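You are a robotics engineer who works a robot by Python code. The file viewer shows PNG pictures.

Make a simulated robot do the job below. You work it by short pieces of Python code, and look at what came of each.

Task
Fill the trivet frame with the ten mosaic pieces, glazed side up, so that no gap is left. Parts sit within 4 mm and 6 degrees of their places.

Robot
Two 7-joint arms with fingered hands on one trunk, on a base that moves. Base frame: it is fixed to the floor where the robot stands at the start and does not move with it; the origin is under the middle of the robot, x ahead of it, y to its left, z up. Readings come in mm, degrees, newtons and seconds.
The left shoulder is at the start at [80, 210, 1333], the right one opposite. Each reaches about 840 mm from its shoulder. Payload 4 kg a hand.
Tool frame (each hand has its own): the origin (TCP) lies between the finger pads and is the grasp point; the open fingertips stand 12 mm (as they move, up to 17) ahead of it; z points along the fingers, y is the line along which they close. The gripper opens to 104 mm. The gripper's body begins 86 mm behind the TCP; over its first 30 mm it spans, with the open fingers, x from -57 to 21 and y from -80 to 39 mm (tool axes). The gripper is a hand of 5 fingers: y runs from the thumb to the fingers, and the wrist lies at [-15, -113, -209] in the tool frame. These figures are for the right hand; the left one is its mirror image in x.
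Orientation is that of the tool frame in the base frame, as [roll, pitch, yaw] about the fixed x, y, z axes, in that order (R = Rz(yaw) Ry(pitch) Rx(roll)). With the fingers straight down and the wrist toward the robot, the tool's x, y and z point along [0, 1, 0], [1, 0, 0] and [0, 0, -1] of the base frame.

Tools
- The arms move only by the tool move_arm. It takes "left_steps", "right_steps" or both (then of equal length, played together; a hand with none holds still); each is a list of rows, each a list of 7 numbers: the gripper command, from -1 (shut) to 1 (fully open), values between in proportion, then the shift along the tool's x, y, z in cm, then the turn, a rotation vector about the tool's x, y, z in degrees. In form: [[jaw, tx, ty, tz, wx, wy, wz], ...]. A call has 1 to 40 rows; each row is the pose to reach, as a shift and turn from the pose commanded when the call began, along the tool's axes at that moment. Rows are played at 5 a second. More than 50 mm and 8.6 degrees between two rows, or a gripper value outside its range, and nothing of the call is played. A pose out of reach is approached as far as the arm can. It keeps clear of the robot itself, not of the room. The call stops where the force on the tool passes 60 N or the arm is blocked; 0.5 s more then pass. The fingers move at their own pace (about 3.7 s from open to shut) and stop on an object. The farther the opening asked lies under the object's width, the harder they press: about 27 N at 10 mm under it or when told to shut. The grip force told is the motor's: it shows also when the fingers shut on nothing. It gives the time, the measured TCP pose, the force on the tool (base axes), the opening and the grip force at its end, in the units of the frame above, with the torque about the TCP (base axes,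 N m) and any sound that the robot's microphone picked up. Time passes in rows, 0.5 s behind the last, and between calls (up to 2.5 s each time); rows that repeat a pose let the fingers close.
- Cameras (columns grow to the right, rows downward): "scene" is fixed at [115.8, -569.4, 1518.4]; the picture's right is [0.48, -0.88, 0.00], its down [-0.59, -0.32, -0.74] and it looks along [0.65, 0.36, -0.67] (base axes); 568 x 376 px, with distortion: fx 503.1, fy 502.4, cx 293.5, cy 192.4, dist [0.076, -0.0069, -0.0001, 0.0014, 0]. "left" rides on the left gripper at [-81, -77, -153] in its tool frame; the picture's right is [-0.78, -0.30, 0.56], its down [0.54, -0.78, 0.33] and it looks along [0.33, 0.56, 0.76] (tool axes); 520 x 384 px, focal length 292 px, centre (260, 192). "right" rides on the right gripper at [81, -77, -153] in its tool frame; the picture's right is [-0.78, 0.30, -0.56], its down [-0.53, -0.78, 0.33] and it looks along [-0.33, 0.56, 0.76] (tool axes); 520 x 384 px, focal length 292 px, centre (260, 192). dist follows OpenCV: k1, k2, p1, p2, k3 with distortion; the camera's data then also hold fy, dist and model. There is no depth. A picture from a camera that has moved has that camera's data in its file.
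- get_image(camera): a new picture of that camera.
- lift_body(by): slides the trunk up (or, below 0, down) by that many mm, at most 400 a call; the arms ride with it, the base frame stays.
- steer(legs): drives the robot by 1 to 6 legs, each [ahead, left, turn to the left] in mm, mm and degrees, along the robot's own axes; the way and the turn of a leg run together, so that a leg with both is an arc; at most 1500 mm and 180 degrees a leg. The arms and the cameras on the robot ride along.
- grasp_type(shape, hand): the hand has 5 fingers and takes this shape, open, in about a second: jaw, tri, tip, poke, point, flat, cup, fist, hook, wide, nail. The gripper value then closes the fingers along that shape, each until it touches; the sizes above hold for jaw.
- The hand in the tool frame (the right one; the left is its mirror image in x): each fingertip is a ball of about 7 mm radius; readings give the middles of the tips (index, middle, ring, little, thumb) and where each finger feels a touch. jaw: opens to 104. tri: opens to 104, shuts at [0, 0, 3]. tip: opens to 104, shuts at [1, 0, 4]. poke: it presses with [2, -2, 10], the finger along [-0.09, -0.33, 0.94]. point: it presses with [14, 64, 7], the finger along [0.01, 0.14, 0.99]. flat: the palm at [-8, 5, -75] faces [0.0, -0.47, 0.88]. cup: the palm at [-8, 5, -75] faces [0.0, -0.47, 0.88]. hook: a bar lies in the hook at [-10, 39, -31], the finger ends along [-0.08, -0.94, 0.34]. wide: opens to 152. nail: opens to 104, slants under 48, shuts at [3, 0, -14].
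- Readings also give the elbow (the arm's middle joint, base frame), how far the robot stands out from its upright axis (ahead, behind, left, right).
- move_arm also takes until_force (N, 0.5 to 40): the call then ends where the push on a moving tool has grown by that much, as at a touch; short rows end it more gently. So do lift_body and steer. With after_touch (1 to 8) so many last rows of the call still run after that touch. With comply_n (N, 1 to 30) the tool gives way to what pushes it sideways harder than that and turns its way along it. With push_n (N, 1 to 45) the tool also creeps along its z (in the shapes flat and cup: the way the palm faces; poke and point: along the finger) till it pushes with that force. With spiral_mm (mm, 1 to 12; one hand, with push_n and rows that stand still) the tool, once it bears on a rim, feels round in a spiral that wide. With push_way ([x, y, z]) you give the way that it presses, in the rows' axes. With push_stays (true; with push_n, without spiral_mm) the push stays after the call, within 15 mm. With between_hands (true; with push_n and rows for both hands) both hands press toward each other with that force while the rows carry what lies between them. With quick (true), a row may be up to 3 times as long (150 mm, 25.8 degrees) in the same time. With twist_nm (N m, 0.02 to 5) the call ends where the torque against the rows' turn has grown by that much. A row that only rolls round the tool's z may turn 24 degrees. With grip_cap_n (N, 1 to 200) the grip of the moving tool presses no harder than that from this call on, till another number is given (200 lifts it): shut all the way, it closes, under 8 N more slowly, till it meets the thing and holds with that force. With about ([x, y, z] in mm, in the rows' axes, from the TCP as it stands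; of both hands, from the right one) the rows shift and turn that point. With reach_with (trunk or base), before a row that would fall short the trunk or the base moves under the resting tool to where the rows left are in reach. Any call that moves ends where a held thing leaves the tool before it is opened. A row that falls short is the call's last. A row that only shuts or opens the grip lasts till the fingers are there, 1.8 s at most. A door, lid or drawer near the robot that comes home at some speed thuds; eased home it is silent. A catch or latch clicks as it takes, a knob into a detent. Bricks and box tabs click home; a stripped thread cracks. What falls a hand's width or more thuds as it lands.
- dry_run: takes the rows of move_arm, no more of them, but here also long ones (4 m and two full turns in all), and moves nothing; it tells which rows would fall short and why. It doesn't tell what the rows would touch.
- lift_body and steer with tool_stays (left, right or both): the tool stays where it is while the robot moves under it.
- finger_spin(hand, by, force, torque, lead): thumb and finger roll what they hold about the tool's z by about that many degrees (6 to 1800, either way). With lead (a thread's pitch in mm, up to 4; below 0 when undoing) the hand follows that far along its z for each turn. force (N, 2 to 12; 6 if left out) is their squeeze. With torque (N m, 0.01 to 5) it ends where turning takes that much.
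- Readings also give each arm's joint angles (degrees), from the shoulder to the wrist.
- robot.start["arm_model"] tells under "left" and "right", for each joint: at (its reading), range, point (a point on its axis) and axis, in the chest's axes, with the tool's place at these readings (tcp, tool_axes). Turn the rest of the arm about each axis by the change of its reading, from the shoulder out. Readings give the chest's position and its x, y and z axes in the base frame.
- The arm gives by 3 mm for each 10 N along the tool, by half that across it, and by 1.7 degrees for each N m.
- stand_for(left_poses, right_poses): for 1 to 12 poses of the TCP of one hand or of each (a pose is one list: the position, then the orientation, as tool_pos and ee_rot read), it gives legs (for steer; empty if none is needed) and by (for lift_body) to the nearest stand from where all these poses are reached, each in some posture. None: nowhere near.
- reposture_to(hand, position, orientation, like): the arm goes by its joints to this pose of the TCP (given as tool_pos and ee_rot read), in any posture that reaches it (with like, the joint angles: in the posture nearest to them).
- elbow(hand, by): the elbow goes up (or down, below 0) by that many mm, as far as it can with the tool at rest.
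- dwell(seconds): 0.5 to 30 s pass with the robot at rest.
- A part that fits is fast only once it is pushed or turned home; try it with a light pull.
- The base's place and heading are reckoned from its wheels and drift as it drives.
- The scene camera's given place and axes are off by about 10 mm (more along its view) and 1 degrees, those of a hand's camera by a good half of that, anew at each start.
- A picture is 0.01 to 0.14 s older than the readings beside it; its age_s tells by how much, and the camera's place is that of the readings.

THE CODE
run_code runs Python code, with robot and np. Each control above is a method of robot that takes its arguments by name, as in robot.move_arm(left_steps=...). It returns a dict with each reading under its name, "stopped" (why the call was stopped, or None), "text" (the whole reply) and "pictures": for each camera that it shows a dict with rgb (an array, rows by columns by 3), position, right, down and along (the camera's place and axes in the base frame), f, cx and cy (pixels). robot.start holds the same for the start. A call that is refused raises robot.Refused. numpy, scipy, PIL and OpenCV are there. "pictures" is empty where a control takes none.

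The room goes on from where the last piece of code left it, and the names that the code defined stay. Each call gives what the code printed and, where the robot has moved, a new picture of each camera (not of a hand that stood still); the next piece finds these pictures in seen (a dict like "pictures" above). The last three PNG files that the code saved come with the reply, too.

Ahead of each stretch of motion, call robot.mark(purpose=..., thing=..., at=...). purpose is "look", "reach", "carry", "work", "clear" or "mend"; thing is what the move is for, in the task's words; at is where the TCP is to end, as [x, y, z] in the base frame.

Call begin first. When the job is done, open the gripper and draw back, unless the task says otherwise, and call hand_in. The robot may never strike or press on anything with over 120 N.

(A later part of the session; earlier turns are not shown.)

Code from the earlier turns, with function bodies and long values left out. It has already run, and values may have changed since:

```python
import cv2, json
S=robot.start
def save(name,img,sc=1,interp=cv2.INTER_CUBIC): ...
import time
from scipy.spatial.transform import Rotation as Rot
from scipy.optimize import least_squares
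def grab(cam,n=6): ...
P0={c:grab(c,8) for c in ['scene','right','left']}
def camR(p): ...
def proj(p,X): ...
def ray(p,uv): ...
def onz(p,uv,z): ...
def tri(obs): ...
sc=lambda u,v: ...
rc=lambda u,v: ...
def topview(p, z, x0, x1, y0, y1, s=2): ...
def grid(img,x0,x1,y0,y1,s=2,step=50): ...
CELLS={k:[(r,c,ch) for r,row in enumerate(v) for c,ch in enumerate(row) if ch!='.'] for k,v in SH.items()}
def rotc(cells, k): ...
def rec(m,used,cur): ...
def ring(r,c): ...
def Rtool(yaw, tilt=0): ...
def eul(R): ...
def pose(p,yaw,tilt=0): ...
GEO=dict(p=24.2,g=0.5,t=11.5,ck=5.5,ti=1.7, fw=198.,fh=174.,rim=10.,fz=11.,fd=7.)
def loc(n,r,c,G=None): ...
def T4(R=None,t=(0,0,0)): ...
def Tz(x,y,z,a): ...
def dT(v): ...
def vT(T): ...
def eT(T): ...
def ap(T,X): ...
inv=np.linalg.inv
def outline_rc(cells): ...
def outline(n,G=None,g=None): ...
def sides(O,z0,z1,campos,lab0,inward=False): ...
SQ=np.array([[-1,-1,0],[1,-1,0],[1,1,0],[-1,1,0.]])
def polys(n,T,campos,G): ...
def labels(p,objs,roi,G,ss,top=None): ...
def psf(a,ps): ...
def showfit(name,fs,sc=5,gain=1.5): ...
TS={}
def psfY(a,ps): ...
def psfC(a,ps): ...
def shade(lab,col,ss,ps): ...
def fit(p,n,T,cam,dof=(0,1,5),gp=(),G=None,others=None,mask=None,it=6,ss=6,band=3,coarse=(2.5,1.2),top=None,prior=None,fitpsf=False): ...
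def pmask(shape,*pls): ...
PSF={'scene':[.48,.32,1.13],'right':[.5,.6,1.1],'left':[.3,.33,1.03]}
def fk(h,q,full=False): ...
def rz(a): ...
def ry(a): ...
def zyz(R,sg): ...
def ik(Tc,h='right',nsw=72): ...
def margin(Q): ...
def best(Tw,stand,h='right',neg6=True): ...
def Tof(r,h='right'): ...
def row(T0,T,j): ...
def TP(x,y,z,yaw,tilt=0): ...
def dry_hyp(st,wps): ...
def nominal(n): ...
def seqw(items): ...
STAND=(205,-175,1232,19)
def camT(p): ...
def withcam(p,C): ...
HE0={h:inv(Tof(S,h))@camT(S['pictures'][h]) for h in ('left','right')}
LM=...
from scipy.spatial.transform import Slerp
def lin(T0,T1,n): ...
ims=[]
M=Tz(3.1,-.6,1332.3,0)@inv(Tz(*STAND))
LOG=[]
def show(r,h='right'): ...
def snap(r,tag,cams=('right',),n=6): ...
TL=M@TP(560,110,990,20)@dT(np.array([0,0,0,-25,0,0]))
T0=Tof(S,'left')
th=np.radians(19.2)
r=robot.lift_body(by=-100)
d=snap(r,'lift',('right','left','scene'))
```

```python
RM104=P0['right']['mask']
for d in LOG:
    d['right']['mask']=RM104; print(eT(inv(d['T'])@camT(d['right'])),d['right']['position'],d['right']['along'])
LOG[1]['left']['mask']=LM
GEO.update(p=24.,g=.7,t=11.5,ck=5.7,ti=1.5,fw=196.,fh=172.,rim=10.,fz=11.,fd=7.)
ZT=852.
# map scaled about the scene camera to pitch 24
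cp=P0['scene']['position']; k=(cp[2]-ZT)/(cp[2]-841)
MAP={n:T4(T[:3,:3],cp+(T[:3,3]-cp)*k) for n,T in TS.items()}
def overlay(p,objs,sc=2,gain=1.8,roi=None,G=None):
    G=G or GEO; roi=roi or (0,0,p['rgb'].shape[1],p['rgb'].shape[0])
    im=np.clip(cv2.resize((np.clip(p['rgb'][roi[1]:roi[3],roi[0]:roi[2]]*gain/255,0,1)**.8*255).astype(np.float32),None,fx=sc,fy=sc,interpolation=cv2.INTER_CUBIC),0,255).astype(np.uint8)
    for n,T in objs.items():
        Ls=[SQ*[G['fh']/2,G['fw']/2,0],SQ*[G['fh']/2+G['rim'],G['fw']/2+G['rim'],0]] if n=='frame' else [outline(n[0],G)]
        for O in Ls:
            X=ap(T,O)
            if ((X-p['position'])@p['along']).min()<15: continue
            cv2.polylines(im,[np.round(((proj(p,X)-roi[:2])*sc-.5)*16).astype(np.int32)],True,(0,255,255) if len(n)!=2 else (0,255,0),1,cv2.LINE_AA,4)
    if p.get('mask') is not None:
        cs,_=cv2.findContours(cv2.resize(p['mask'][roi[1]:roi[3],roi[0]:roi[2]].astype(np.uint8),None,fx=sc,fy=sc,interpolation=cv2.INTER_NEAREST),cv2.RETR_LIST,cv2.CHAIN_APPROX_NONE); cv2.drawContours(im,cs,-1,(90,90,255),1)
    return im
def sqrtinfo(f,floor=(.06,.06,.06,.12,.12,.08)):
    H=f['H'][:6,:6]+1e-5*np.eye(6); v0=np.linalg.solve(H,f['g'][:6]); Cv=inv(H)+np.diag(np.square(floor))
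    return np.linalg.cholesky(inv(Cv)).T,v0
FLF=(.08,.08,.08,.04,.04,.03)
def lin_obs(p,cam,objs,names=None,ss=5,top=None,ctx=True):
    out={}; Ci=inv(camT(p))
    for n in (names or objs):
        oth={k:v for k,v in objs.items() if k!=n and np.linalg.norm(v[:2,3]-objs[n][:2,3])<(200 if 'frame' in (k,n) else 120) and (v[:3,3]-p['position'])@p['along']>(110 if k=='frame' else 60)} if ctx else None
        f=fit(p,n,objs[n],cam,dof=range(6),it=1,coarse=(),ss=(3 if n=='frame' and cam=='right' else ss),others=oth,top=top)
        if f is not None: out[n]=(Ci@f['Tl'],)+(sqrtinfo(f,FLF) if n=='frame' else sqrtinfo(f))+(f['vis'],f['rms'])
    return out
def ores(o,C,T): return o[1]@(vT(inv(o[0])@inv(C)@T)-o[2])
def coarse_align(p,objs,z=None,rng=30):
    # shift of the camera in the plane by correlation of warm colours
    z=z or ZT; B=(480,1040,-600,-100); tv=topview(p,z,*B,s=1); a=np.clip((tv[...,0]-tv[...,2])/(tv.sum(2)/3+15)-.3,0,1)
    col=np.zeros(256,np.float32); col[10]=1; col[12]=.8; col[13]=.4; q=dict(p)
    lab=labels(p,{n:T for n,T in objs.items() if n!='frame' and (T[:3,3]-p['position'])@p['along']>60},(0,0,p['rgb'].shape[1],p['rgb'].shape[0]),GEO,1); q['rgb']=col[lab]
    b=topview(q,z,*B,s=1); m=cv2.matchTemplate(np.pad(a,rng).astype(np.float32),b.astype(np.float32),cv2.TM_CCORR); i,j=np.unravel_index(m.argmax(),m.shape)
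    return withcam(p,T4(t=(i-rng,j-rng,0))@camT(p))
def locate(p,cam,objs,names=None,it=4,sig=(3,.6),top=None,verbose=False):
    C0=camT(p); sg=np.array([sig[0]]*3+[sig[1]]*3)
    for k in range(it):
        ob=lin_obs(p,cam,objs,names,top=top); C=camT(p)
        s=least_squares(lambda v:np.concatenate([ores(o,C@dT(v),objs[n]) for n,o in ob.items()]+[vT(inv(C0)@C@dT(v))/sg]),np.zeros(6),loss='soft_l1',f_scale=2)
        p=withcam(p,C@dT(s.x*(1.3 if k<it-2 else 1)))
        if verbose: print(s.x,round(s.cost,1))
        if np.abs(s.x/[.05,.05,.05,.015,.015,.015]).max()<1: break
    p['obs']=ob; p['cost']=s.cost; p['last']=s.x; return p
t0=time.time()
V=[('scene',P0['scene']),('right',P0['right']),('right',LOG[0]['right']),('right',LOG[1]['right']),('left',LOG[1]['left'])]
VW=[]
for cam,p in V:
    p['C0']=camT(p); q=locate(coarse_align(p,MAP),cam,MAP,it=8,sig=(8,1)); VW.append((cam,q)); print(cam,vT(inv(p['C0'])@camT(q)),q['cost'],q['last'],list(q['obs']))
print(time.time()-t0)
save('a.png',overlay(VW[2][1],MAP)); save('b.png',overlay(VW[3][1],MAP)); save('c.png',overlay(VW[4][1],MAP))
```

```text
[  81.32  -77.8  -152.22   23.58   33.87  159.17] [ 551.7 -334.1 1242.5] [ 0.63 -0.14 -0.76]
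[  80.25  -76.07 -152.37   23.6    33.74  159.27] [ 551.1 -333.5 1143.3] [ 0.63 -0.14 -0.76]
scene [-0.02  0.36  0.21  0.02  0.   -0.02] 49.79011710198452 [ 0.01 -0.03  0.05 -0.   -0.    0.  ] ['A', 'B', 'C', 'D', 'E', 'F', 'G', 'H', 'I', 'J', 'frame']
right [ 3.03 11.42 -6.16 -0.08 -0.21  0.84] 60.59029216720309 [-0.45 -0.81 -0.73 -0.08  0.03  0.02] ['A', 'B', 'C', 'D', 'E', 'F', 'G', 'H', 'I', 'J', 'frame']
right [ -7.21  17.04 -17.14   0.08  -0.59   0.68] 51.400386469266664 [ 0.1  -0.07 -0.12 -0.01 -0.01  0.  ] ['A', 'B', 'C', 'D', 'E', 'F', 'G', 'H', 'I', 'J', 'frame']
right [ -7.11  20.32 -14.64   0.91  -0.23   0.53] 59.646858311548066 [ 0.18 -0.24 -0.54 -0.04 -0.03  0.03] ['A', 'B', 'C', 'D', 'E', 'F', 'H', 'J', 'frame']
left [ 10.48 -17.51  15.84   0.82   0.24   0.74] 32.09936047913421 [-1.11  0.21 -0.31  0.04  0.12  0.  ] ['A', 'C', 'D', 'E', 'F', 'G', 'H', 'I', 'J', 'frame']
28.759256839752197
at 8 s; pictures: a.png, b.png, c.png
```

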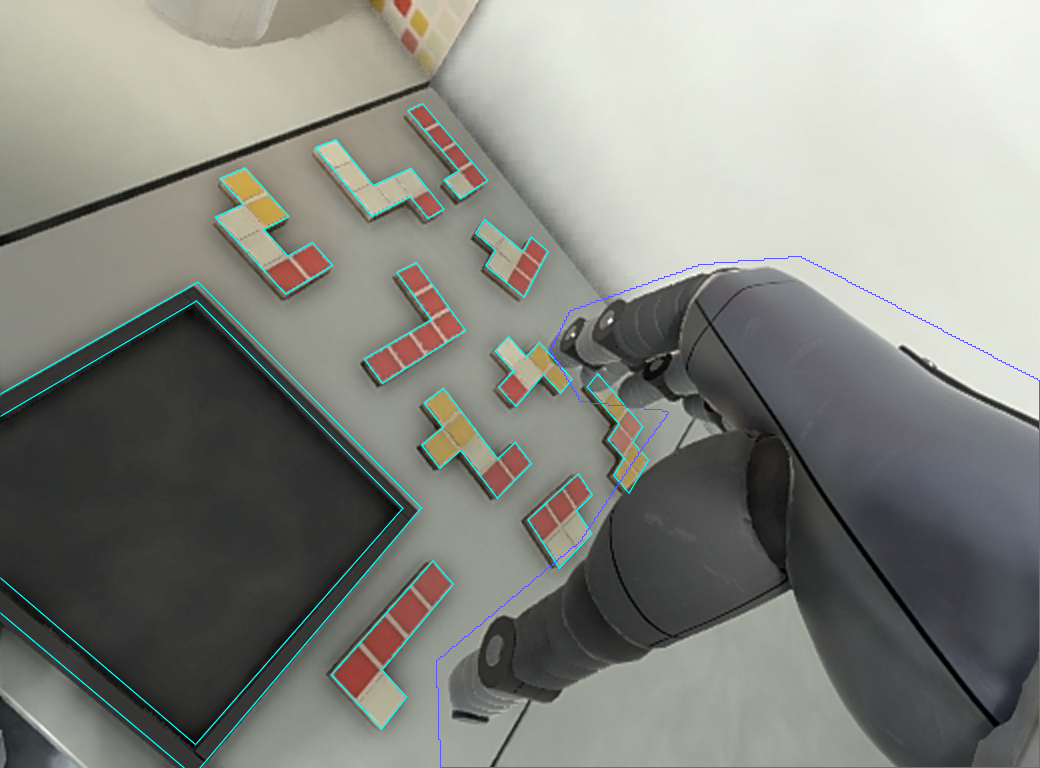

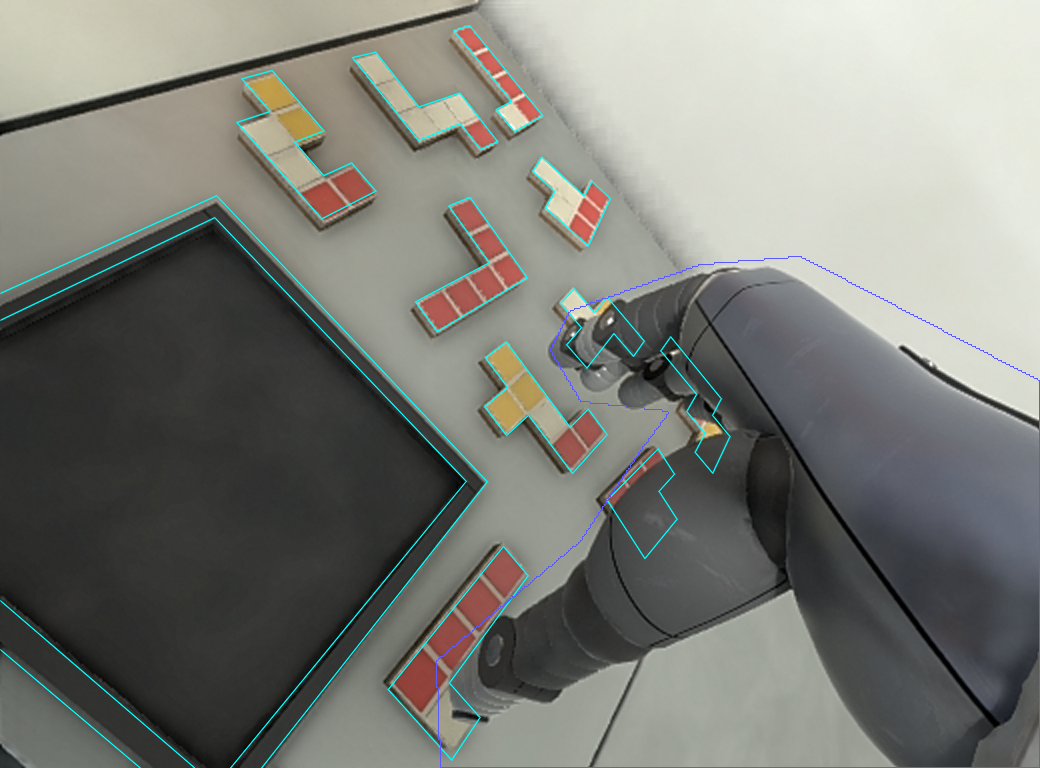

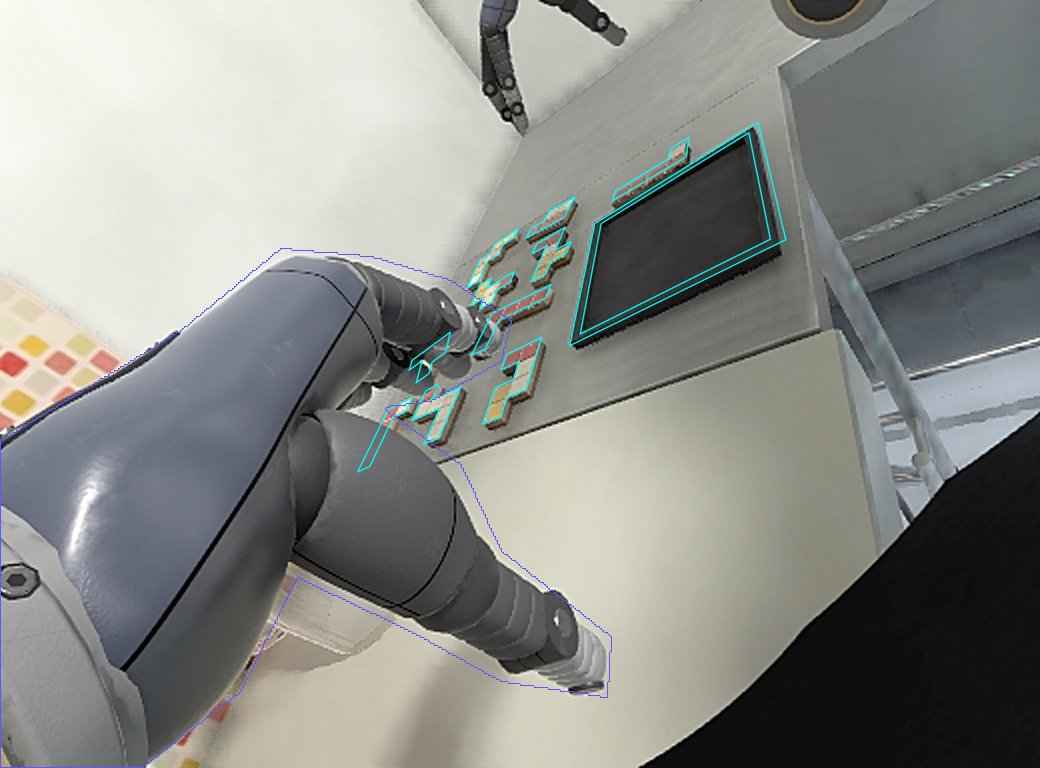

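```python
def BA(VW,MAP,outer=4):
    names=list(MAP)
    for k in range(outer):
        OB=[lin_obs(p,cam,MAP,names=p.get('names'),ss=(8 if cam!='right' else 5)) for cam,p in VW]; Cs=[camT(p) for _,p in VW]; nv=len(VW)
        def unpack(x):
            C=[Cs[i]@dT(x[6*i:6*i+6]) for i in range(nv)]; y=x[6*nv:]
            return C,{n:MAP[n]@Tz(y[3*i],y[3*i+1],y[-1] if n=='frame' else 0,y[3*i+2]) for i,n in enumerate(names)}
        def res(x):
            C,Mp=unpack(x)
            return np.concatenate([ores(o,C[i],Mp[n]) for i in range(nv) for n,o in OB[i].items() if o[3]>150]+[x/30])
        s=least_squares(res,np.zeros(6*nv+3*len(names)+1),loss='soft_l1',f_scale=2,max_nfev=6)
        C,MAP=unpack(s.x*(1.3 if k<outer-1 else 1)); VW=[(cam,withcam(p,C[i])) for i,(cam,p) in enumerate(VW)]
        print(k,round(s.cost,1),np.abs(s.x).max().round(2))
    return VW,MAP
t0=time.time(); VW,MAP=BA(VW,MAP,8); print(time.time()-t0)
for n,T in MAP.items(): print(n,eT(T))
for cam,p in VW: print(cam,p['position']-p['C0'][:3,3],Rot.from_matrix(camT(p)[:3,:3]@p['C0'][:3,:3].T).as_rotvec(degrees=True))
for cam,p in VW:
    f=fit(p,'frame',MAP['frame'],cam,gp=('fw','fh','rim','fz','fd'),ss=6,it=6,coarse=()); print(cam,eT(f['T']),{k:round(f['G'][k],2) for k in ('fw','fh','rim','fz','fd')},f['sd'])
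fs=[]
for i,n in [(2,'J'),(2,'E'),(2,'D'),(3,'J'),(3,'E'),(3,'D'),(3,'H')]:
    f=fit(VW[i][1],n,MAP[n],'right',gp=('p','g','t','ck','ti'),ss=10,coarse=(),fitpsf=True,it=8); fs.append(f)
    print(n,eT(f['T']),{k:round(f['G'][k],2) for k in ('p','g','t','ck','ti')},round(f['rms'],1),np.array(f['ps']))
showfit('a.png',[fs[0],fs[4],fs[5]],4,2)
```

```text
0 171.0 2.31
1 189.8 1.35
2 158.5 0.82
3 157.4 1.11
4 164.1 1.04
5 157.4 0.77
6 179.9 0.71
7 161.3 0.85
40.936872720718384
A [ 973.56 -202.82  852.      0.      0.      1.58]
B [ 948.25 -317.79  852.      0.      0.     15.06]
C [ 879.86 -199.84  852.      0.      0.     -1.51]
D [ 762.4  -193.13  852.      0.      0.      0.38]
E [ 811.35 -312.82  852.      0.      0.     -6.48]
F [ 871.95 -404.79  852.      0.      0.      1.6 ]
G [ 909.21 -511.3   852.      0.      0.      0.62]
H [ 772.65 -413.34  852.      0.      0.     -4.91]
I [ 792.11 -512.71  852.      0.      0.    -10.12]
J [ 629.15 -461.45  852.      0.      0.     -2.13]
frame [ 603.9  -311.64  851.94    0.      0.      2.17]
scene [-3.8   5.99 -1.56] [-0.47 -0.34 -0.12]
right [-12.03  -3.48   2.6 ] [ 0.3  -0.19 -0.75]
right [-24.8   -4.3    2.82] [ 0.46  0.09 -0.29]
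right [-25.22  -5.94   4.5 ] [ 0.52 -0.3  -0.09]
left [-14.26 -26.64   4.26] [ 0.33 -0.54 -0.39]
scene [ 604.57 -311.28  851.94    0.      0.      2.17] {'fw': 196.04, 'fh': 169.67, 'rim': 10.12, 'fz': 10.47, 'fd': 6.03} [0.08 0.06 0.03 0.25 0.27 0.14 0.31 0.26]
right [ 605.27 -312.27  851.94    0.      0.      2.09] {'fw': 196.78, 'fh': 171.92, 'rim': 9.08, 'fz': 10.66, 'fd': 6.91} [0.08 0.03 0.02 0.12 0.18 0.06 0.21 0.21]
right [ 602.37 -311.85  851.94    0.      0.      2.2 ] {'fw': 197.84, 'fh': 173.33, 'rim': 8.72, 'fz': 11.0, 'fd': 1.81} [   0.02    0.02    0.01    0.08    0.07    0.04 1000.      0.43]
right [ 603.26 -312.32  851.94    0.      0.      2.25] {'fw': 197.22, 'fh': 172.97, 'rim': 8.68, 'fz': 11.0, 'fd': 10.78} [   0.01    0.01    0.01    0.05    0.05    0.02 1000.      0.4 ]
left [ 603.99 -315.77  851.94    0.      0.      1.86] {'fw': 195.98, 'fh': 174.71, 'rim': 8.31, 'fz': 12.72, 'fd': 7.07} [0.06 0.14 0.04 0.37 0.34 0.16 0.18 0.21]
J [ 629.09 -461.58  852.      0.      0.     -2.12] {'p': 24.07, 'g': 0.58, 't': 10.33, 'ck': 6.74, 'ti': 1.5} 3.4 [0.39 0.27 1.17]
E [ 811.3  -312.84  852.      0.      0.     -6.44] {'p': 24.0, 'g': 0.64, 't': 10.33, 'ck': 4.99, 'ti': 1.45} 3.4 [0.48 0.73 1.14]
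D [ 762.48 -193.09  852.      0.      0.      0.38] {'p': 24.13, 'g': 0.68, 't': 10.66, 'ck': 5.11, 'ti': 1.56} 3.6 [0.43 0.4  1.16]
J [ 629.65 -460.97  852.      0.      0.     -2.06] {'p': 23.85, 'g': 0.45, 't': 9.36, 'ck': 4.64, 'ti': 1.43} 3.2 [0.38 0.47 1.27]
E [ 811.17 -313.09  852.      0.      0.     -6.34] {'p': 24.03, 'g': 0.54, 't': 10.06, 'ck': 4.42, 'ti': 1.48} 3.3 [0.46 0.64 1.13]
D [ 762.22 -193.88  852.      0.      0.      0.37] {'p': 24.05, 'g': 0.58, 't': 10.24, 'ck': 4.8, 'ti': 1.45} 3.5 [0.43 0.4  1.2 ]
H [ 772.3  -413.02  852.      0.      0.     -4.72] {'p': 23.9, 'g': 0.57, 't': 9.8, 'ck': 4.34, 'ti': 1.33} 3.4 [0.4  0.15 1.11]
at 8 s; pictures: a.png
```

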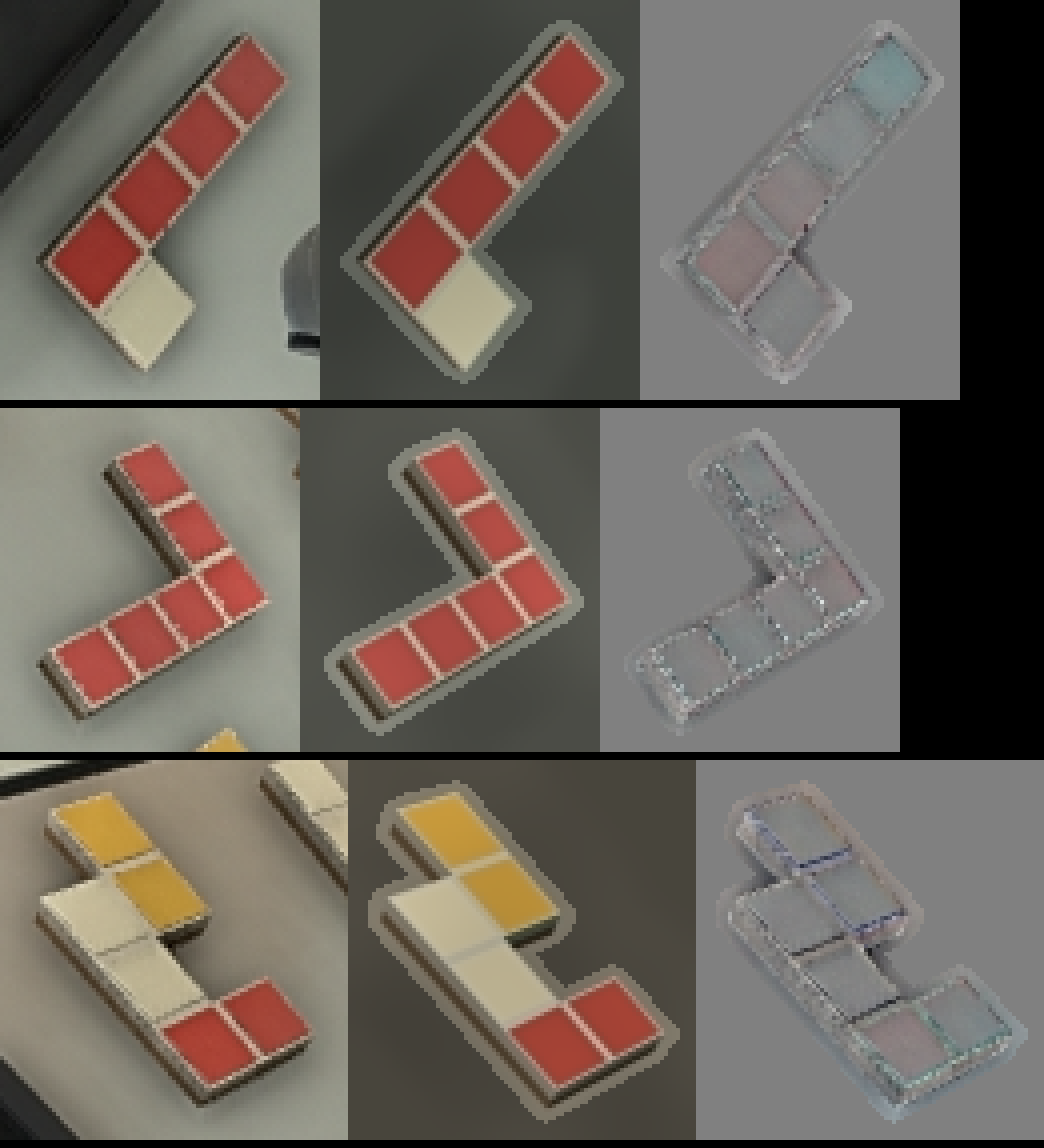

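```python
PSF['right']=[.45,.5,1.15]
GEO.update(g=.55,t=10.4,ck=5.,ti=1.45,fw=197.,fh=173.,rim=9.,fz=10.7,fd=7.)
GP=('g','t','ck','ti'); GF=('fw','fh','rim','fz','fd')
def ctxof(p,n,objs):
    return {k:v for k,v in objs.items() if k!=n and np.linalg.norm(v[:2,3]-objs[n][:2,3])<(200 if 'frame' in (k,n) else 120) and (v[:3,3]-p['position'])@p['along']>(110 if k=='frame' else 60)}
def BA2(VW,MAP,outer=4):
    names=list(MAP); nv=len(VW); no=3*len(names)
    for k in range(outer):
        OB=[]
        for i,(cam,p) in enumerate(VW):
            for n in p.get('names') or names:
                gp=GF if n=='frame' else GP
                f=fit(p,n,MAP[n],cam,dof=range(6),gp=gp,it=1,coarse=(),ss=(5 if n=='frame' else 8),others=ctxof(p,n,MAP))
                if f is None or f['vis']<150: continue
                H=f['H']+1e-5*np.eye(len(f['H'])); v0=np.linalg.solve(H,f['g']); fl=list(FLF)+[.15]*5 if n=='frame' else [.06,.06,.06,.12,.12,.08,.05,.2,.2,.05]
                OB.append((i,n,inv(inv(camT(p))@f['Tl']),np.linalg.cholesky(inv(inv(H)+np.diag(np.square(fl)))).T,v0))
        Cs=[camT(p) for _,p in VW]
        def unpack(x):
            C=[Cs[i]@dT(x[6*i:6*i+6]) for i in range(nv)]; y=x[6*nv:]
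            return C,{n:MAP[n]@Tz(y[3*i],y[3*i+1],y[no] if n=='frame' else 0,y[3*i+2]) for i,n in enumerate(names)},y[no+1:no+5],y[no+5:]
        def res(x):
            C,Mp,a,b=unpack(x); Ci=[inv(c) for c in C]
            return np.concatenate([L@(np.r_[vT(Ti@Ci[i]@Mp[n]),b if n=='frame' else a]-v0) for i,n,Ti,L,v0 in OB]+[x/30,[((Mp['frame'][2,3]-GEO['fz']-b[3])-(ZT-GEO['t']-a[1]))/.2]])
        x=np.zeros(6*nv+no+10); r0=res(x); J=np.stack([(res(x+e*1e-3)-r0)/1e-3 for e in np.eye(len(x))],1)
        for _ in range(5): w=1/np.sqrt(1+((r0+J@x)/2)**2)**.5; x=-np.linalg.lstsq(J*w[:,None],r0*w,rcond=None)[0]
        C,MAP,a,b=unpack(x*(1.4 if k<outer-2 else 1)); VW=[(cam,withcam(p,C[i])) for i,(cam,p) in enumerate(VW)]
        for q,v in zip(GP+GF,np.r_[a,b]): GEO[q]=float(GEO[q]+v)
        print(k,round((res(x)**2).mean(),2),np.abs(x).max().round(2),end=' | ')
    print({k:round(v,2) for k,v in GEO.items()})
    return VW,MAP
t0=time.time(); VW,MAP=BA2(VW,MAP,7); print(time.time()-t0)
for n,T in MAP.items(): print(n,eT(T))
for cam,p in VW: print(cam,p['position']-p['C0'][:3,3],Rot.from_matrix(camT(p)[:3,:3]@p['C0'][:3,:3].T).as_rotvec(degrees=True))
fs=[]
for cam,p in VW:
    f=fit(p,'frame',MAP['frame'],cam,ss=5,it=4,coarse=()); print(cam,eT(f['T'])); fs.append(f)
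showfit('a.png',fs[2:4],2,3)
```

```text
0 1.9 0.77 | 1 1.52 0.59 | 2 1.2 0.54 | 3 0.96 0.37 | 4 0.94 0.35 | 5 0.9 0.37 | 6 0.97 0.22 | {'p': 24.0, 'g': 0.65, 't': 10.43, 'ck': 4.6, 'ti': 1.5, 'fw': 195.95, 'fh': 171.44, 'rim': 8.64, 'fz': 12.62, 'fd': 7.48}
38.621346950531006
A [ 973.18 -202.98  852.      0.      0.      1.51]
B [ 948.08 -317.83  852.      0.      0.     15.16]
C [ 879.68 -199.93  852.      0.      0.     -1.49]
D [ 762.42 -193.25  852.      0.      0.      0.46]
E [ 811.42 -312.91  852.      0.      0.     -6.42]
F [ 871.81 -404.81  852.      0.      0.      1.57]
G [ 908.92 -511.2   852.      0.      0.      0.74]
H [ 772.66 -413.48  852.      0.      0.     -4.92]
I [ 792.18 -512.72  852.      0.      0.    -10.1 ]
J [ 629.26 -461.6   852.      0.      0.     -2.12]
frame [ 602.26 -312.15  855.36    0.      0.      2.2 ]
scene [-2.52  5.1  -1.84] [-0.43 -0.3  -0.08]
right [-11.94  -4.47   2.37] [ 0.33 -0.2  -0.68]
right [-24.76  -3.98   2.65] [ 0.4   0.06 -0.29]
right [-25.05  -4.4    7.  ] [ 0.33 -0.07 -0.2 ]
left [-13.34 -25.4    7.22] [ 0.31 -0.19 -0.42]
scene [ 602.53 -311.6   855.36    0.      0.      2.11]
right [ 602.66 -312.32  855.36    0.      0.      2.2 ]
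right [ 601.84 -312.18  855.36    0.      0.      2.18]
right [ 602.1  -312.17  855.36    0.      0.      2.22]
left [ 602.2  -312.95  855.36    0.      0.      1.92]
at 8 s; pictures: a.png
```

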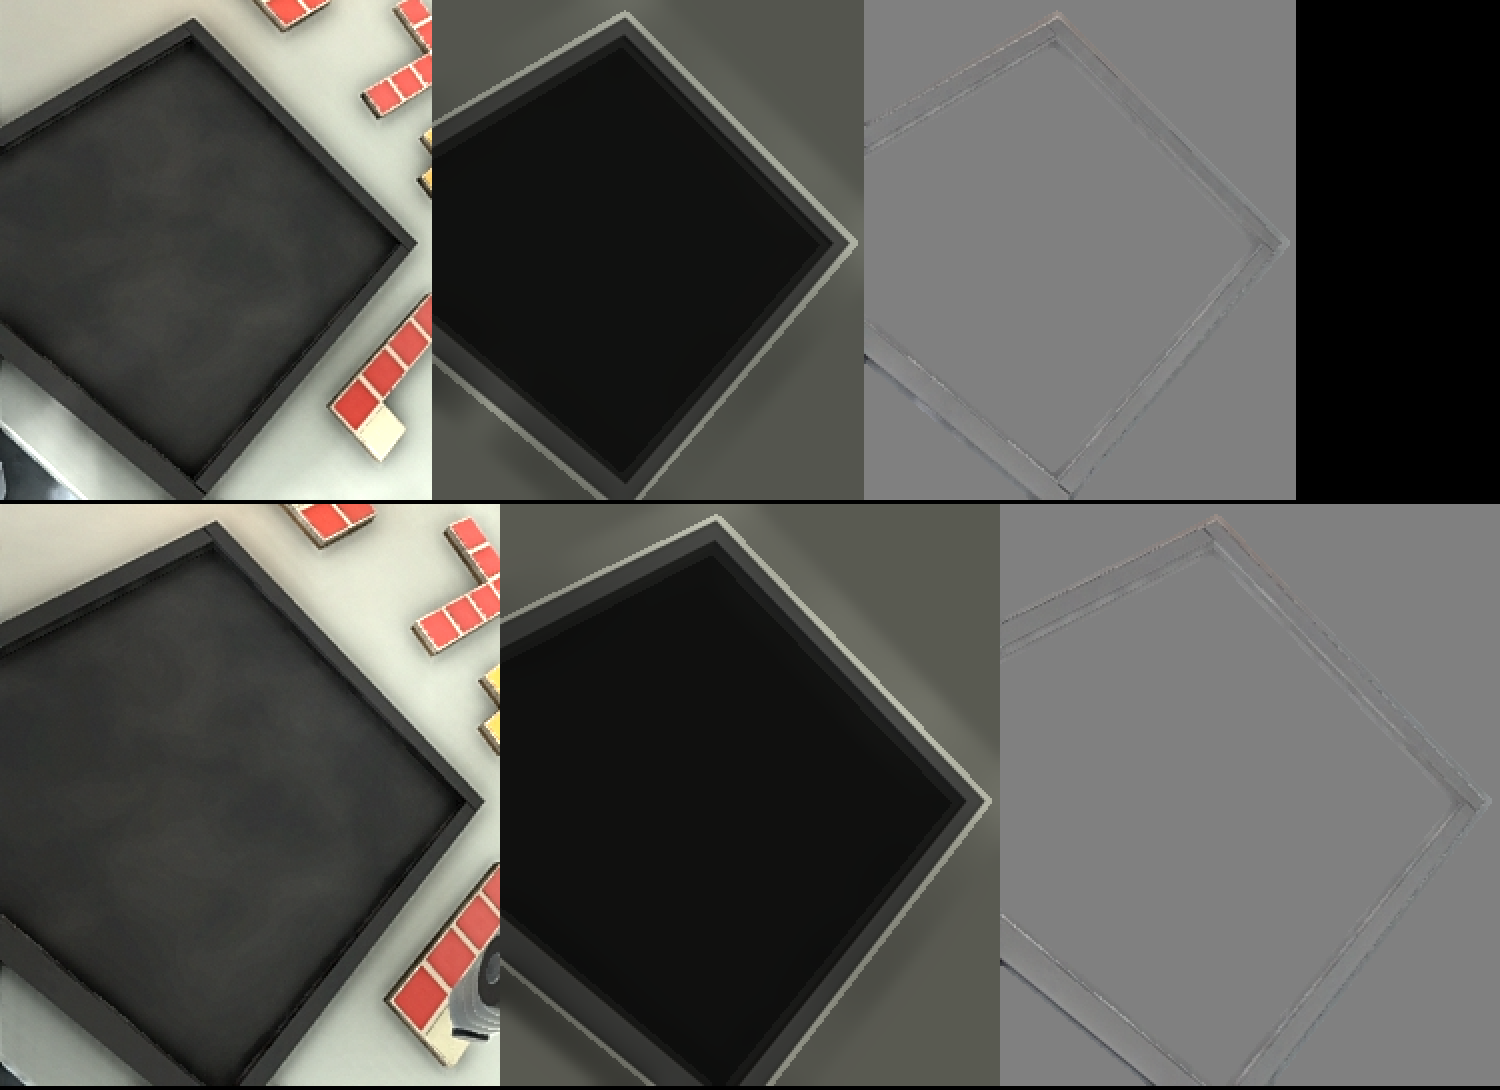

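```python
k=25/24
for q in GEO: GEO[q]*=k
scl=lambda T:T4(T[:3,:3],T[:3,3]*k)
MAP={n:scl(T) for n,T in MAP.items()}; VW=[(c,withcam(p,scl(camT(p)))) for c,p in VW]
A_=Tz(0,0,0,.25); A_[:3,3]=np.mean([VW[i][1]['C0'][:3,3]-ap(A_,VW[i][1]['position']) for i in (2,3)],0)
MAP={n:A_@T for n,T in MAP.items()}; VW=[(c,withcam(p,A_@camT(p))) for c,p in VW]; ZT=MAP['A'][2,3]
for n,T in MAP.items(): print(n,eT(T))
for cam,p in VW: print(cam,p['position']-p['C0'][:3,3])
CMD=TP(650,-385,990.3,109.0)
def jw(w): return float(np.clip(w/52-1,-1,1))
JAW=1.
def play(Ts,js,dry=True,**kw):
    global CMD,JAW
    js=[js]*len(Ts) if np.isscalar(js) else js
    rows=[row(CMD,T,j) for T,j in zip(Ts,js)]
    if dry:
        t=robot.dry_run(right_steps=rows)['text']
        if 'every row' not in t: raise RuntimeError(t)
    r=robot.move_arm(right_steps=rows,**kw); CMD=Ts[-1].copy(); JAW=js[-1]; show(r)
    if r['stopped']: print(r['text'])
    return r
def at(T): return [float(v) for v in T[:3,3]]
g=ap(MAP['G'],loc('G',.5,1.85)); T1=TP(g[0],g[1],ZT+50,90+eT(MAP['G'])[5])
robot.mark(purpose='reach',thing='mosaic piece with the pink tiles',at=[float(g[0]),float(g[1]),float(ZT+7)])
r=robot.grasp_type(shape='tip',hand='right'); print(r['right_fingertips']); snap(r,'tip')
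Ts=lin(CMD,T1,13); r=play(Ts,list(np.linspace(1,jw(63),14)[1:])); print(r['right_fingertips'],r['right_elbow'],eT(CMD)); d=snap(r,'preG',('right','left','scene'))
save('a.png',overlay(d['right'],MAP))
```

```text
A [1016.08 -191.14  832.77    0.      0.      1.76]
B [ 990.46 -310.88  832.77    0.      0.     15.41]
C [ 918.67 -188.39  832.77    0.      0.     -1.24]
D [ 796.5  -181.95  832.77    0.      0.      0.71]
E [ 848.09 -306.38  832.77    0.      0.     -6.17]
F [ 911.41 -401.84  832.77    0.      0.      1.82]
G [ 950.55 -512.48  832.77    0.      0.      0.99]
H [ 808.17 -411.31  832.77    0.      0.     -4.67]
I [ 828.95 -514.6   832.77    0.      0.     -9.85]
J [ 659.01 -462.09  832.77    0.      0.     -1.87]
frame [ 630.2  -306.54  836.26    0.      0.      2.45]
scene [ 6.21 -2.01  6.62]
right [ 1.74  1.4  -0.49]
right [ 0.16  0.21 -0.2 ]
right [-0.16 -0.21  0.2 ]
left [ 5.05  0.16 -1.51]
[[-0.3, 58.5, 3.5], [-8.8, -3.2, -45.3], [-24.9, -6.8, -52.9], [-37.2, -8.6, -55.0], [-0.2, -59.5, 2.7]]
t 12.8 stop None pos [954.0, -514.5, 881.4] [-179.6, -0.2, 90.9] F [-0.3, -0.2, -0.4] w 65.2 gf 0.0 tips [0.3, 38.0, 4.0] [-0.1, -37.9, 3.2] q [38.5, 53.2, 2.8, 43.7, 12.6, -63.1, -25.0] chest [208.3, -174.6, 1231.9] {"right joints allow a turn about the tool's z of": [80.0, -30.0]}
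[[0.3, 38.0, 4.0], [-9.4, -3.2, -46.4], [-24.4, -7.3, -54.4], [-36.3, -7.3, -61.8], [-0.1, -37.9, 3.2]] [562.4, -420.8, 1035.9] [ 954.72 -512.83  882.77  180.      0.     90.99]
at 13 s; pictures: scene, right, a.png
```

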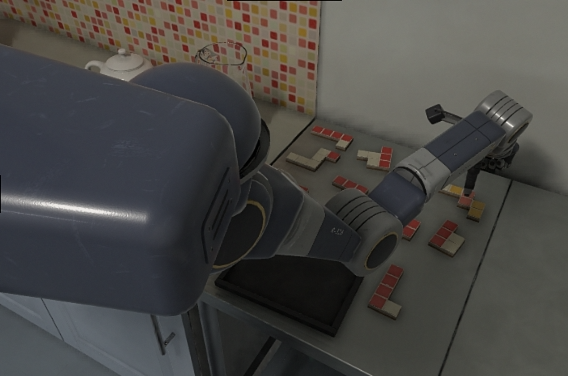

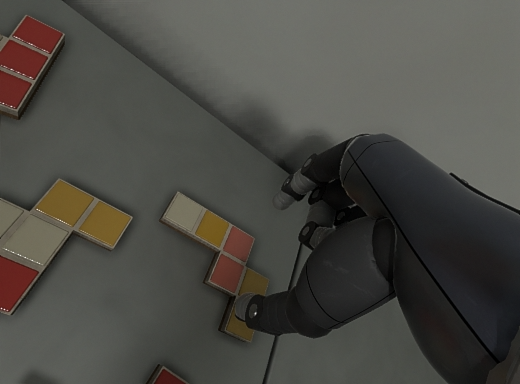

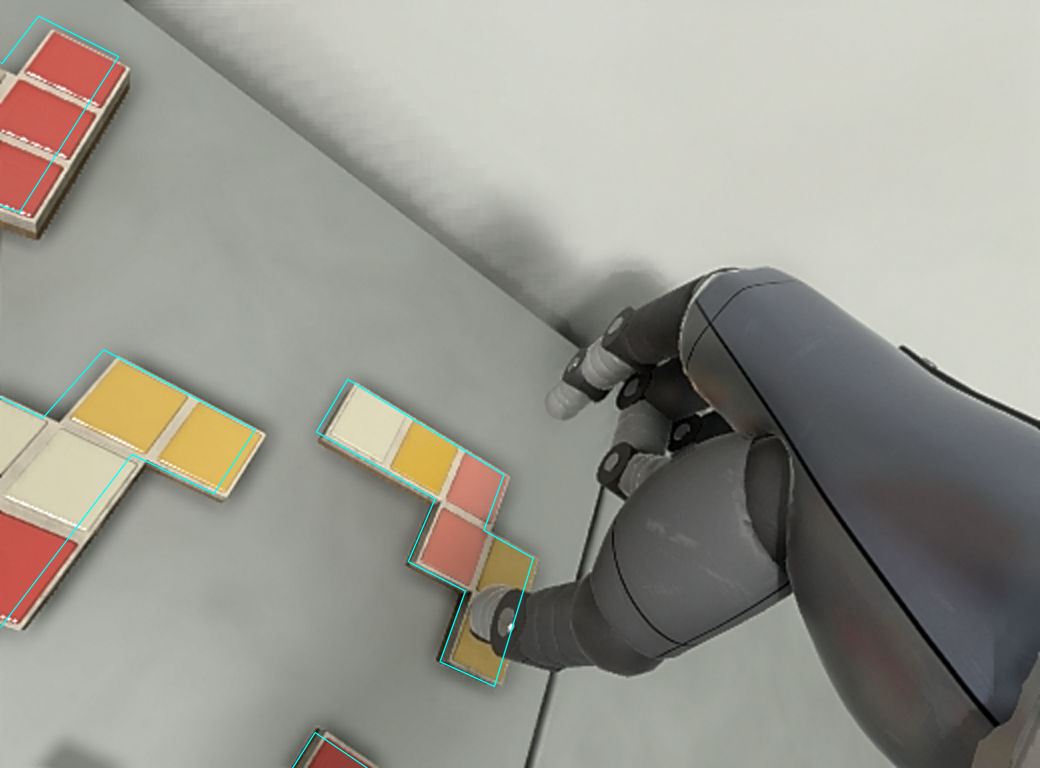

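```python
HEn=HE0['right'].copy(); HEn[:3,:3]=Rot.from_matrix([ (inv(d['T'])@camT(d['right']))[:3,:3] for d in LOG]+[HE0['right'][:3,:3]]).mean().as_matrix(); HEn[:3,3]=[81,-77,-153]
for d in LOG: print(d['tag'],eT(d['T']),eT(camT(d['right'])@inv(HEn)))
HE=HEn.copy()
def tippx(r,HE_=None): return proj(withcam(P0['right'],HE if HE_ is None else HE_),np.array(r['right_fingertips'])[[0,4]])
def handmask(r):
    m=np.zeros((384,520),np.uint8); a,b=tippx(r)
    def cap(p,r1,q,r2):
        t=np.linspace(0,2*np.pi,24); c=np.c_[np.cos(t),np.sin(t)]
        cv2.fillConvexPoly(m,cv2.convexHull(np.vstack([p+r1*c,q+r2*c]).astype(np.int32)),1)
    cv2.fillPoly(m,[np.array([(340,137),(362,130),(395,131),(452,168),(520,202),(520,384),(425,384),(392,300),(350,322),(320,342),(298,335),(289,295),(297,268),(309,250),(296,238),(305,210),(305,175)],np.int32)],1)
    k=np.array([312,165])+np.array([0,1])*max(0,a[1]-200)*.6
    cap(a,14,k,17); cap(k,17,np.array([350,152]),19); cap(b,19,np.array([305,314]),27)
    return m>0
d=LOG[-1]; p=d['right']; p['mask']=handmask(d['r']); p['C0']=camT(p)
q=locate(coarse_align(p,MAP),'right',MAP,it=10,sig=(8,1),verbose=True); VW.append(('right',q))
VW,MAP=BA2(VW,MAP,6)
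for cam,p in VW: print(cam,p['position']-p['C0'][:3,3],Rot.from_matrix(camT(p)[:3,:3]@p['C0'][:3,:3].T).as_rotvec(degrees=True))
print(eT(MAP['frame']))
im=overlay(VW[-1][1],MAP,4,roi=(130,140,380,360))
for u in tippx(d['r']): cv2.circle(im,tuple(((u-[130,140])*4).astype(int)),3,(255,0,0),-1); cv2.circle(im,tuple(((u-[130,140])*4).astype(int)),42,(255,0,0),1)
save('a.png',im); save('b.png',np.hstack([d['right']['rgb'][170:320,0:140],d['right']['rgb'][0:150,0:80]])*2,6)
```

```text
drive [ 651.4 -385.5 1090.  -179.9   -0.1  109. ] [ 650.65 -385.45 1089.3  -179.94   -0.08  109.01]
lift [ 648.9 -384.7  990.8 -179.9    0.   109. ] [ 649.88 -384.95  990.02 -179.91   -0.11  108.92]
tip [ 649.  -384.6  990.4 -179.9   -0.1  109. ] [ 650.   -384.78  989.67 -179.89   -0.13  108.89]
preG [ 954.  -514.5  881.4 -179.6   -0.2   90.9] [ 953.72 -513.88  879.61 -179.63   -0.13   90.95]
[ 0.56  0.01  0.14 -0.05 -0.15  0.05] 24.7
[-0.07 -0.08 -0.18 -0.07  0.04  0.03] 36.0
[ 0.03  0.56 -0.19  0.07  0.02  0.11] 19.6
[-0.48  0.15 -0.51  0.02  0.18  0.02] 20.4
[ 0.18  0.46 -0.06  0.1  -0.01  0.04] 12.9
[-0.21  0.18 -0.23  0.06  0.08 -0.02] 17.4
[ 0.37  0.    0.02 -0.01 -0.09  0.01] 17.6
[ 0.01  0.01 -0.17  0.01  0.01 -0.01] 10.6
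[ 0.12 -0.09  0.1  -0.02 -0.05 -0.01] 17.7
[ 0.   -0.02 -0.06  0.    0.   -0.01] 13.8
0 1.32 0.62 | 1 0.95 0.35 | 2 1.1 0.49 | 3 0.92 0.29 | 4 1.07 0.58 | 5 1.06 0.45 | {'p': 25.0, 'g': 0.66, 't': 10.81, 'ck': 4.77, 'ti': 1.56, 'fw': 202.99, 'fh': 177.83, 'rim': 9.03, 'fz': 12.59, 'fd': 7.85}
scene [ 5.72 -0.87  4.8 ] [-0.45 -0.4   0.12]
right [ 1.87  0.79 -1.18] [ 0.38 -0.25 -0.41]
right [-0.63  0.55 -1.41] [ 0.37 -0.1  -0.07]
right [-0.38 -0.17 -0.71] [ 0.33 -0.2   0.03]
left [ 3.73 -0.32  0.83] [ 0.43 -0.11 -0.05]
right [-1.75  2.81  1.47] [ 0.25 -0.25 -0.11]
[ 629.98 -306.57  837.2     0.      0.      2.43]
at 13 s; pictures: a.png, b.png
```

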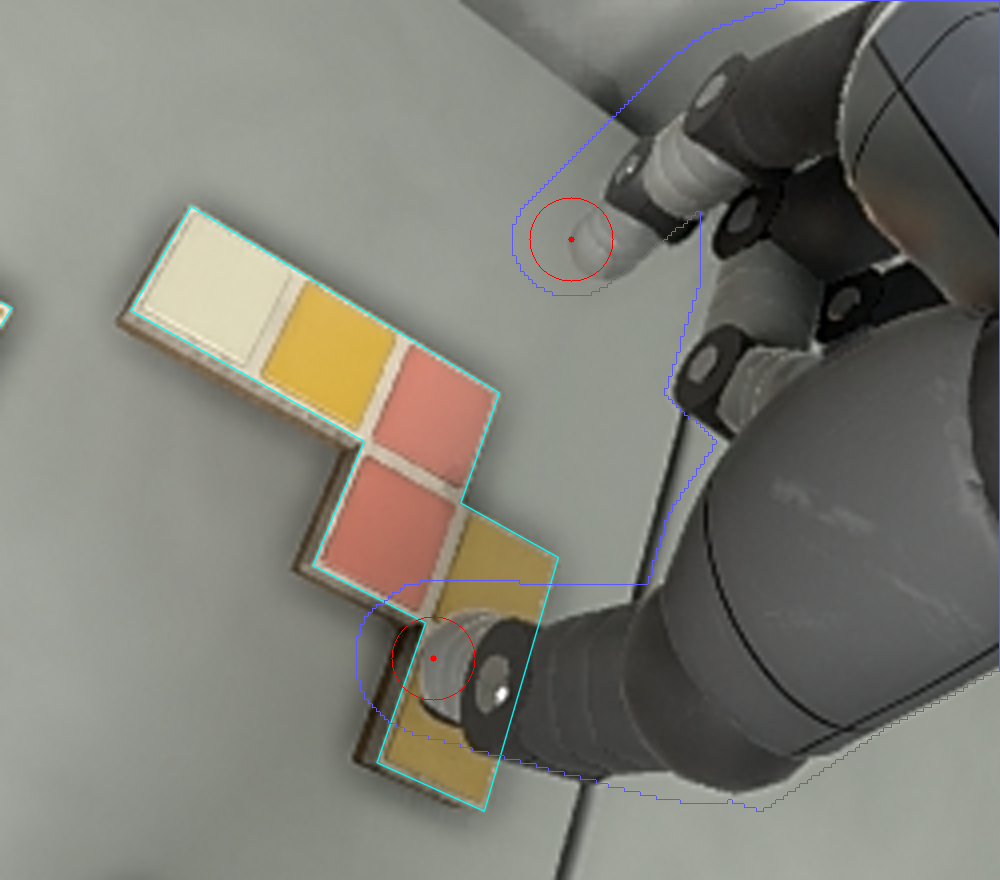

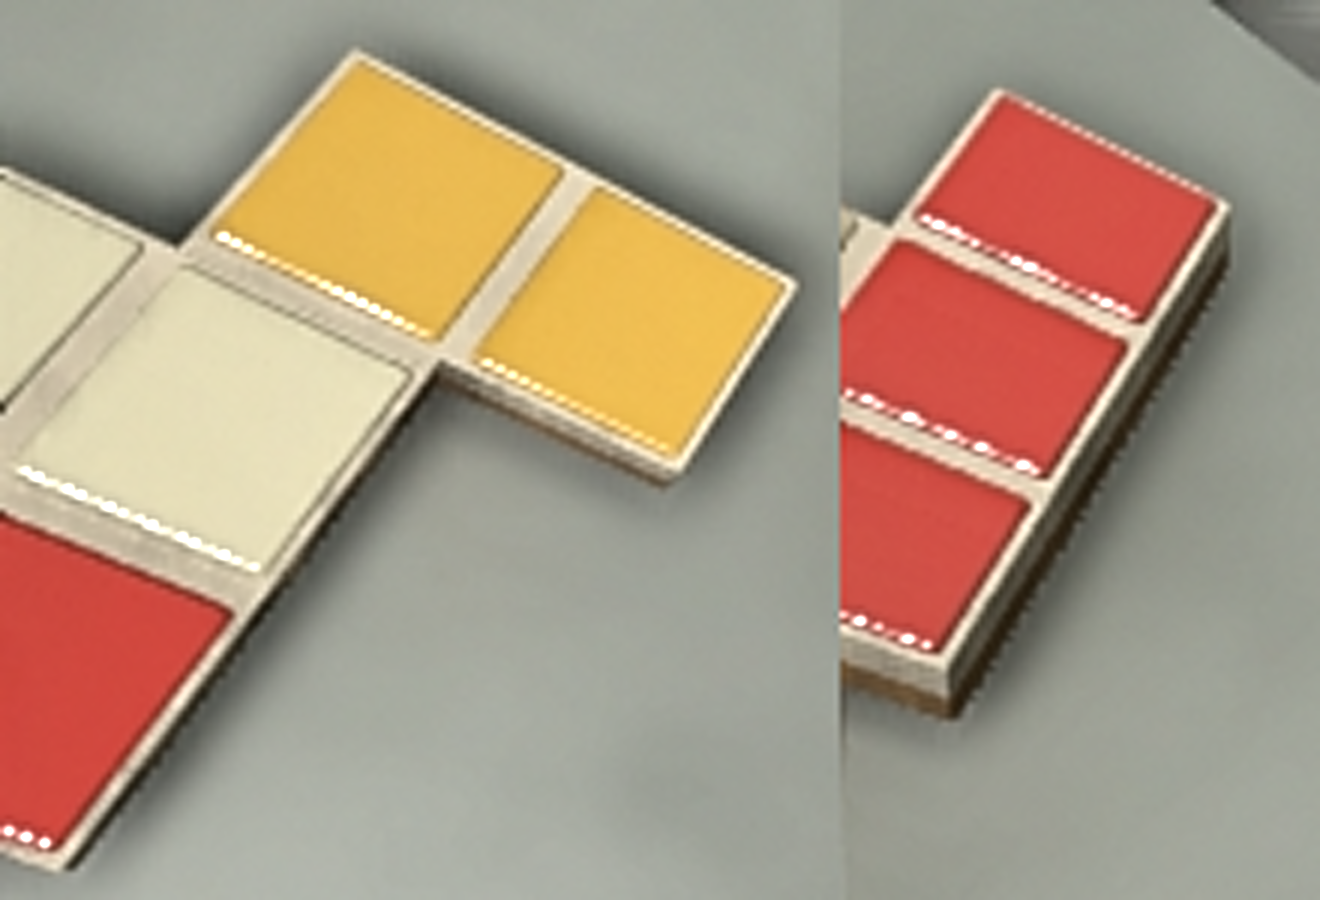

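```python
GEO.update(th=.2,ci=0.)
def polys(n,T,campos,G):
    cp=ap(inv(T),campos); L=[]
    if n=='frame':
        I=SQ*[G['fh']/2,G['fw']/2,0]; O=SQ*[G['fh']/2+G['rim'],G['fw']/2+G['rim'],0]
        L+=[(0,I,14)]+[(1,)+q for q in sides(I,-G['fd'],0,cp,15,True)]+[(3.5,)+q for q in sides(O,-G['fz'],0,cp,19)]
        for i in range(4): L.append((3.6,np.array([I[i],O[i],O[(i+1)%4],I[(i+1)%4]]),23))
    else:
        n=n[0]; O=outline(n,G)
        L+=[(2,)+q for q in sides(outline(n,G,G['g']+G['ci']),-G['t'],-G['t']+G['ck'],cp,1)]+[(3,)+q for q in sides(O,-G['t']+G['ck'],0,cp,5)]+[(4,O,9)]
        for r,c,ch in CELLS[n]: L.append((5,loc(n,r,c,G)+SQ*(G['p']/2-G['ti'])+[0,0,G['th']],10+'RWYP'.index(ch)))
    return [(o,ap(T,P),l) for o,P,l in L]
def fillx(im,q,l):
    H,W=im.shape; y0=max(0,int(np.ceil(q[:,1].min()))); y1=min(H,int(np.ceil(q[:,1].max()))); x0=max(0,int(np.ceil(q[:,0].min()))); x1=min(W,int(np.ceil(q[:,0].max())))
    if y1<=y0 or x1<=x0: return
    b=np.vstack([q[1:],q[:1]]); ys=np.arange(y0,y1)[:,None]; dy=b[:,1]-q[:,1]; dy[dy==0]=1e-9
    X=np.where((q[:,1]<=ys)!=(b[:,1]<=ys),q[:,0]+(ys-q[:,1])/dy*(b[:,0]-q[:,0]),30000); X=np.ceil(np.clip(np.sort(X,1),-1,30000)).astype(np.int16)
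    xs=np.arange(x0,x1,dtype=np.int16); m=(xs>=X[:,:1])&(xs<X[:,1:2])
    for k in range(2,len(q)-1,2):
        if X[:,k].min()>=30000: break
        m|=(xs>=X[:,k:k+1])&(xs<X[:,k+1:k+2])
    np.copyto(im[y0:y1,x0:x1],np.uint8(l),where=m)
def labels(p,objs,roi,G,ss,top=None):
    u0,v0,u1,v1=roi; im=np.zeros(((v1-v0)*ss,(u1-u0)*ss),np.uint8); L=[]
    for n,T in objs.items(): L+=[(o+(10 if n==top else 0),P,l) for o,P,l in polys(n,T,p['position'],G)]
    L.sort(key=lambda q:q[0]); Q=(proj(p,np.vstack([q[1] for q in L]))-[u0,v0])*ss-.5; i=0
    for o,P,l in L: fillx(im,Q[i:i+len(P)],l); i+=len(P)
    return im
GP=('g','t','ck','ti','th','ci')
def BA2(VW,MAP,outer=4):
    names=list(MAP); nv=len(VW); no=3*len(names); ng=len(GP)
    for k in range(outer):
        OB=[]
        for i,(cam,p) in enumerate(VW):
            nm=p.get('names') or names
            for n in nm:
                gp=GF if n=='frame' else GP
                f=fit(p,n,MAP[n],cam,dof=range(6),gp=gp,it=1,coarse=(),ss=(3 if n=='frame' else 4),others=ctxof(p,n,{a:MAP[a] for a in nm}))
                if f is None or f['vis']<150: continue
                H=f['H']+1e-5*np.eye(len(f['H'])); v0=np.linalg.solve(H,f['g']); fl=list(FLF)+[.15]*5 if n=='frame' else [.06,.06,.06,.12,.12,.08,.05,.2,.2,.05,.1,.1]
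                OB.append((i,n,inv(inv(camT(p))@f['Tl']),np.linalg.cholesky(inv(inv(H)+np.diag(np.square(fl)))).T,v0))
        Cs=[camT(p) for _,p in VW]
        def unpack(x):
            C=[Cs[i]@dT(x[6*i:6*i+6]) for i in range(nv)]; y=x[6*nv:]
            return C,{n:MAP[n]@Tz(y[3*i],y[3*i+1],y[no] if n=='frame' else (y[no+1] if len(n)==2 else 0),y[3*i+2]) for i,n in enumerate(names)},y[no+2:no+2+ng],y[no+2+ng:]
        def res(x):
            C,Mp,a,b=unpack(x); Ci=[inv(c) for c in C]
            return np.concatenate([L@(np.r_[vT(Ti@Ci[i]@Mp[n]),b if n=='frame' else a]-v0) for i,n,Ti,L,v0 in OB]+[x/30,[((Mp['frame'][2,3]-GEO['fz']-b[3])-(ZT-GEO['t']-a[1]))/.3]])
        x=np.zeros(6*nv+no+7+ng); r0=res(x); J=np.stack([(res(x+e*1e-3)-r0)/1e-3 for e in np.eye(len(x))],1)
        for _ in range(5): w=1/np.sqrt(1+((r0+J@x)/2)**2)**.5; x=-np.linalg.lstsq(J*w[:,None],r0*w,rcond=None)[0]
        C,MAP,a,b=unpack(x*(1.4 if k<outer-1 else 1)); VW=[(cam,withcam(p,C[i])) for i,(cam,p) in enumerate(VW)]
        for q,v in zip(GP+GF,np.r_[a,b]): GEO[q]=float(GEO[q]+v)
        print(k,round((res(x)**2).mean(),2),np.abs(x).max().round(2),end=' | ')
    print({k:round(v,2) for k,v in GEO.items()})
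    return VW,MAP
t0=time.time(); VW,MAP=BA2(VW,MAP,7); print(time.time()-t0)
for cam,p in VW: print(cam,p['position']-p['C0'][:3,3],Rot.from_matrix(camT(p)[:3,:3]@p['C0'][:3,:3].T).as_rotvec(degrees=True))
print(eT(MAP['frame']))
ims=[]
for d in LOG[2:4]:
    rr=[]
    for u in tippx(d['r']):
        u0=(u-20).astype(int); rr.append(d['right']['rgb'][u0[1]:u0[1]+44,u0[0]:u0[0]+54]); print(u,u0)
    ims.append(np.hstack(rr))
save('a.png',np.vstack(ims)*2.6,10)
```

```text
0 0.89 0.56 | 1 0.79 0.48 | 2 0.82 0.44 | 3 0.77 0.1 | 4 0.78 0.11 | 5 0.77 0.1 | 6 0.77 0.06 | {'p': 25.0, 'g': 0.53, 't': 10.89, 'ck': 4.96, 'ti': 1.48, 'fw': 202.55, 'fh': 177.41, 'rim': 9.1, 'fz': 11.51, 'fd': 8.14, 'th': 0.37, 'ci': 0.21}
33.39839053153992
scene [6.44 0.18 4.77] [-0.47 -0.37  0.06]
right [ 2.9   1.73 -1.52] [ 0.33 -0.24 -0.49]
right [-0.45  1.06 -1.64] [ 0.33 -0.12 -0.14]
right [-0.2   0.33 -1.03] [ 0.29 -0.23 -0.04]
left [ 1.1  -1.3   1.98] [ 0.54 -0.18  0.12]
right [-1.38  2.27  1.61] [ 0.38 -0.16 -0.16]
[ 630.17 -306.48  837.5     0.      0.      2.36]
[281.07 178.8 ] [261 158]
[225.28 344.81] [205 324]
[272.76 199.99] [252 179]
[238.32 304.57] [218 284]
at 13 s; pictures: a.png
```

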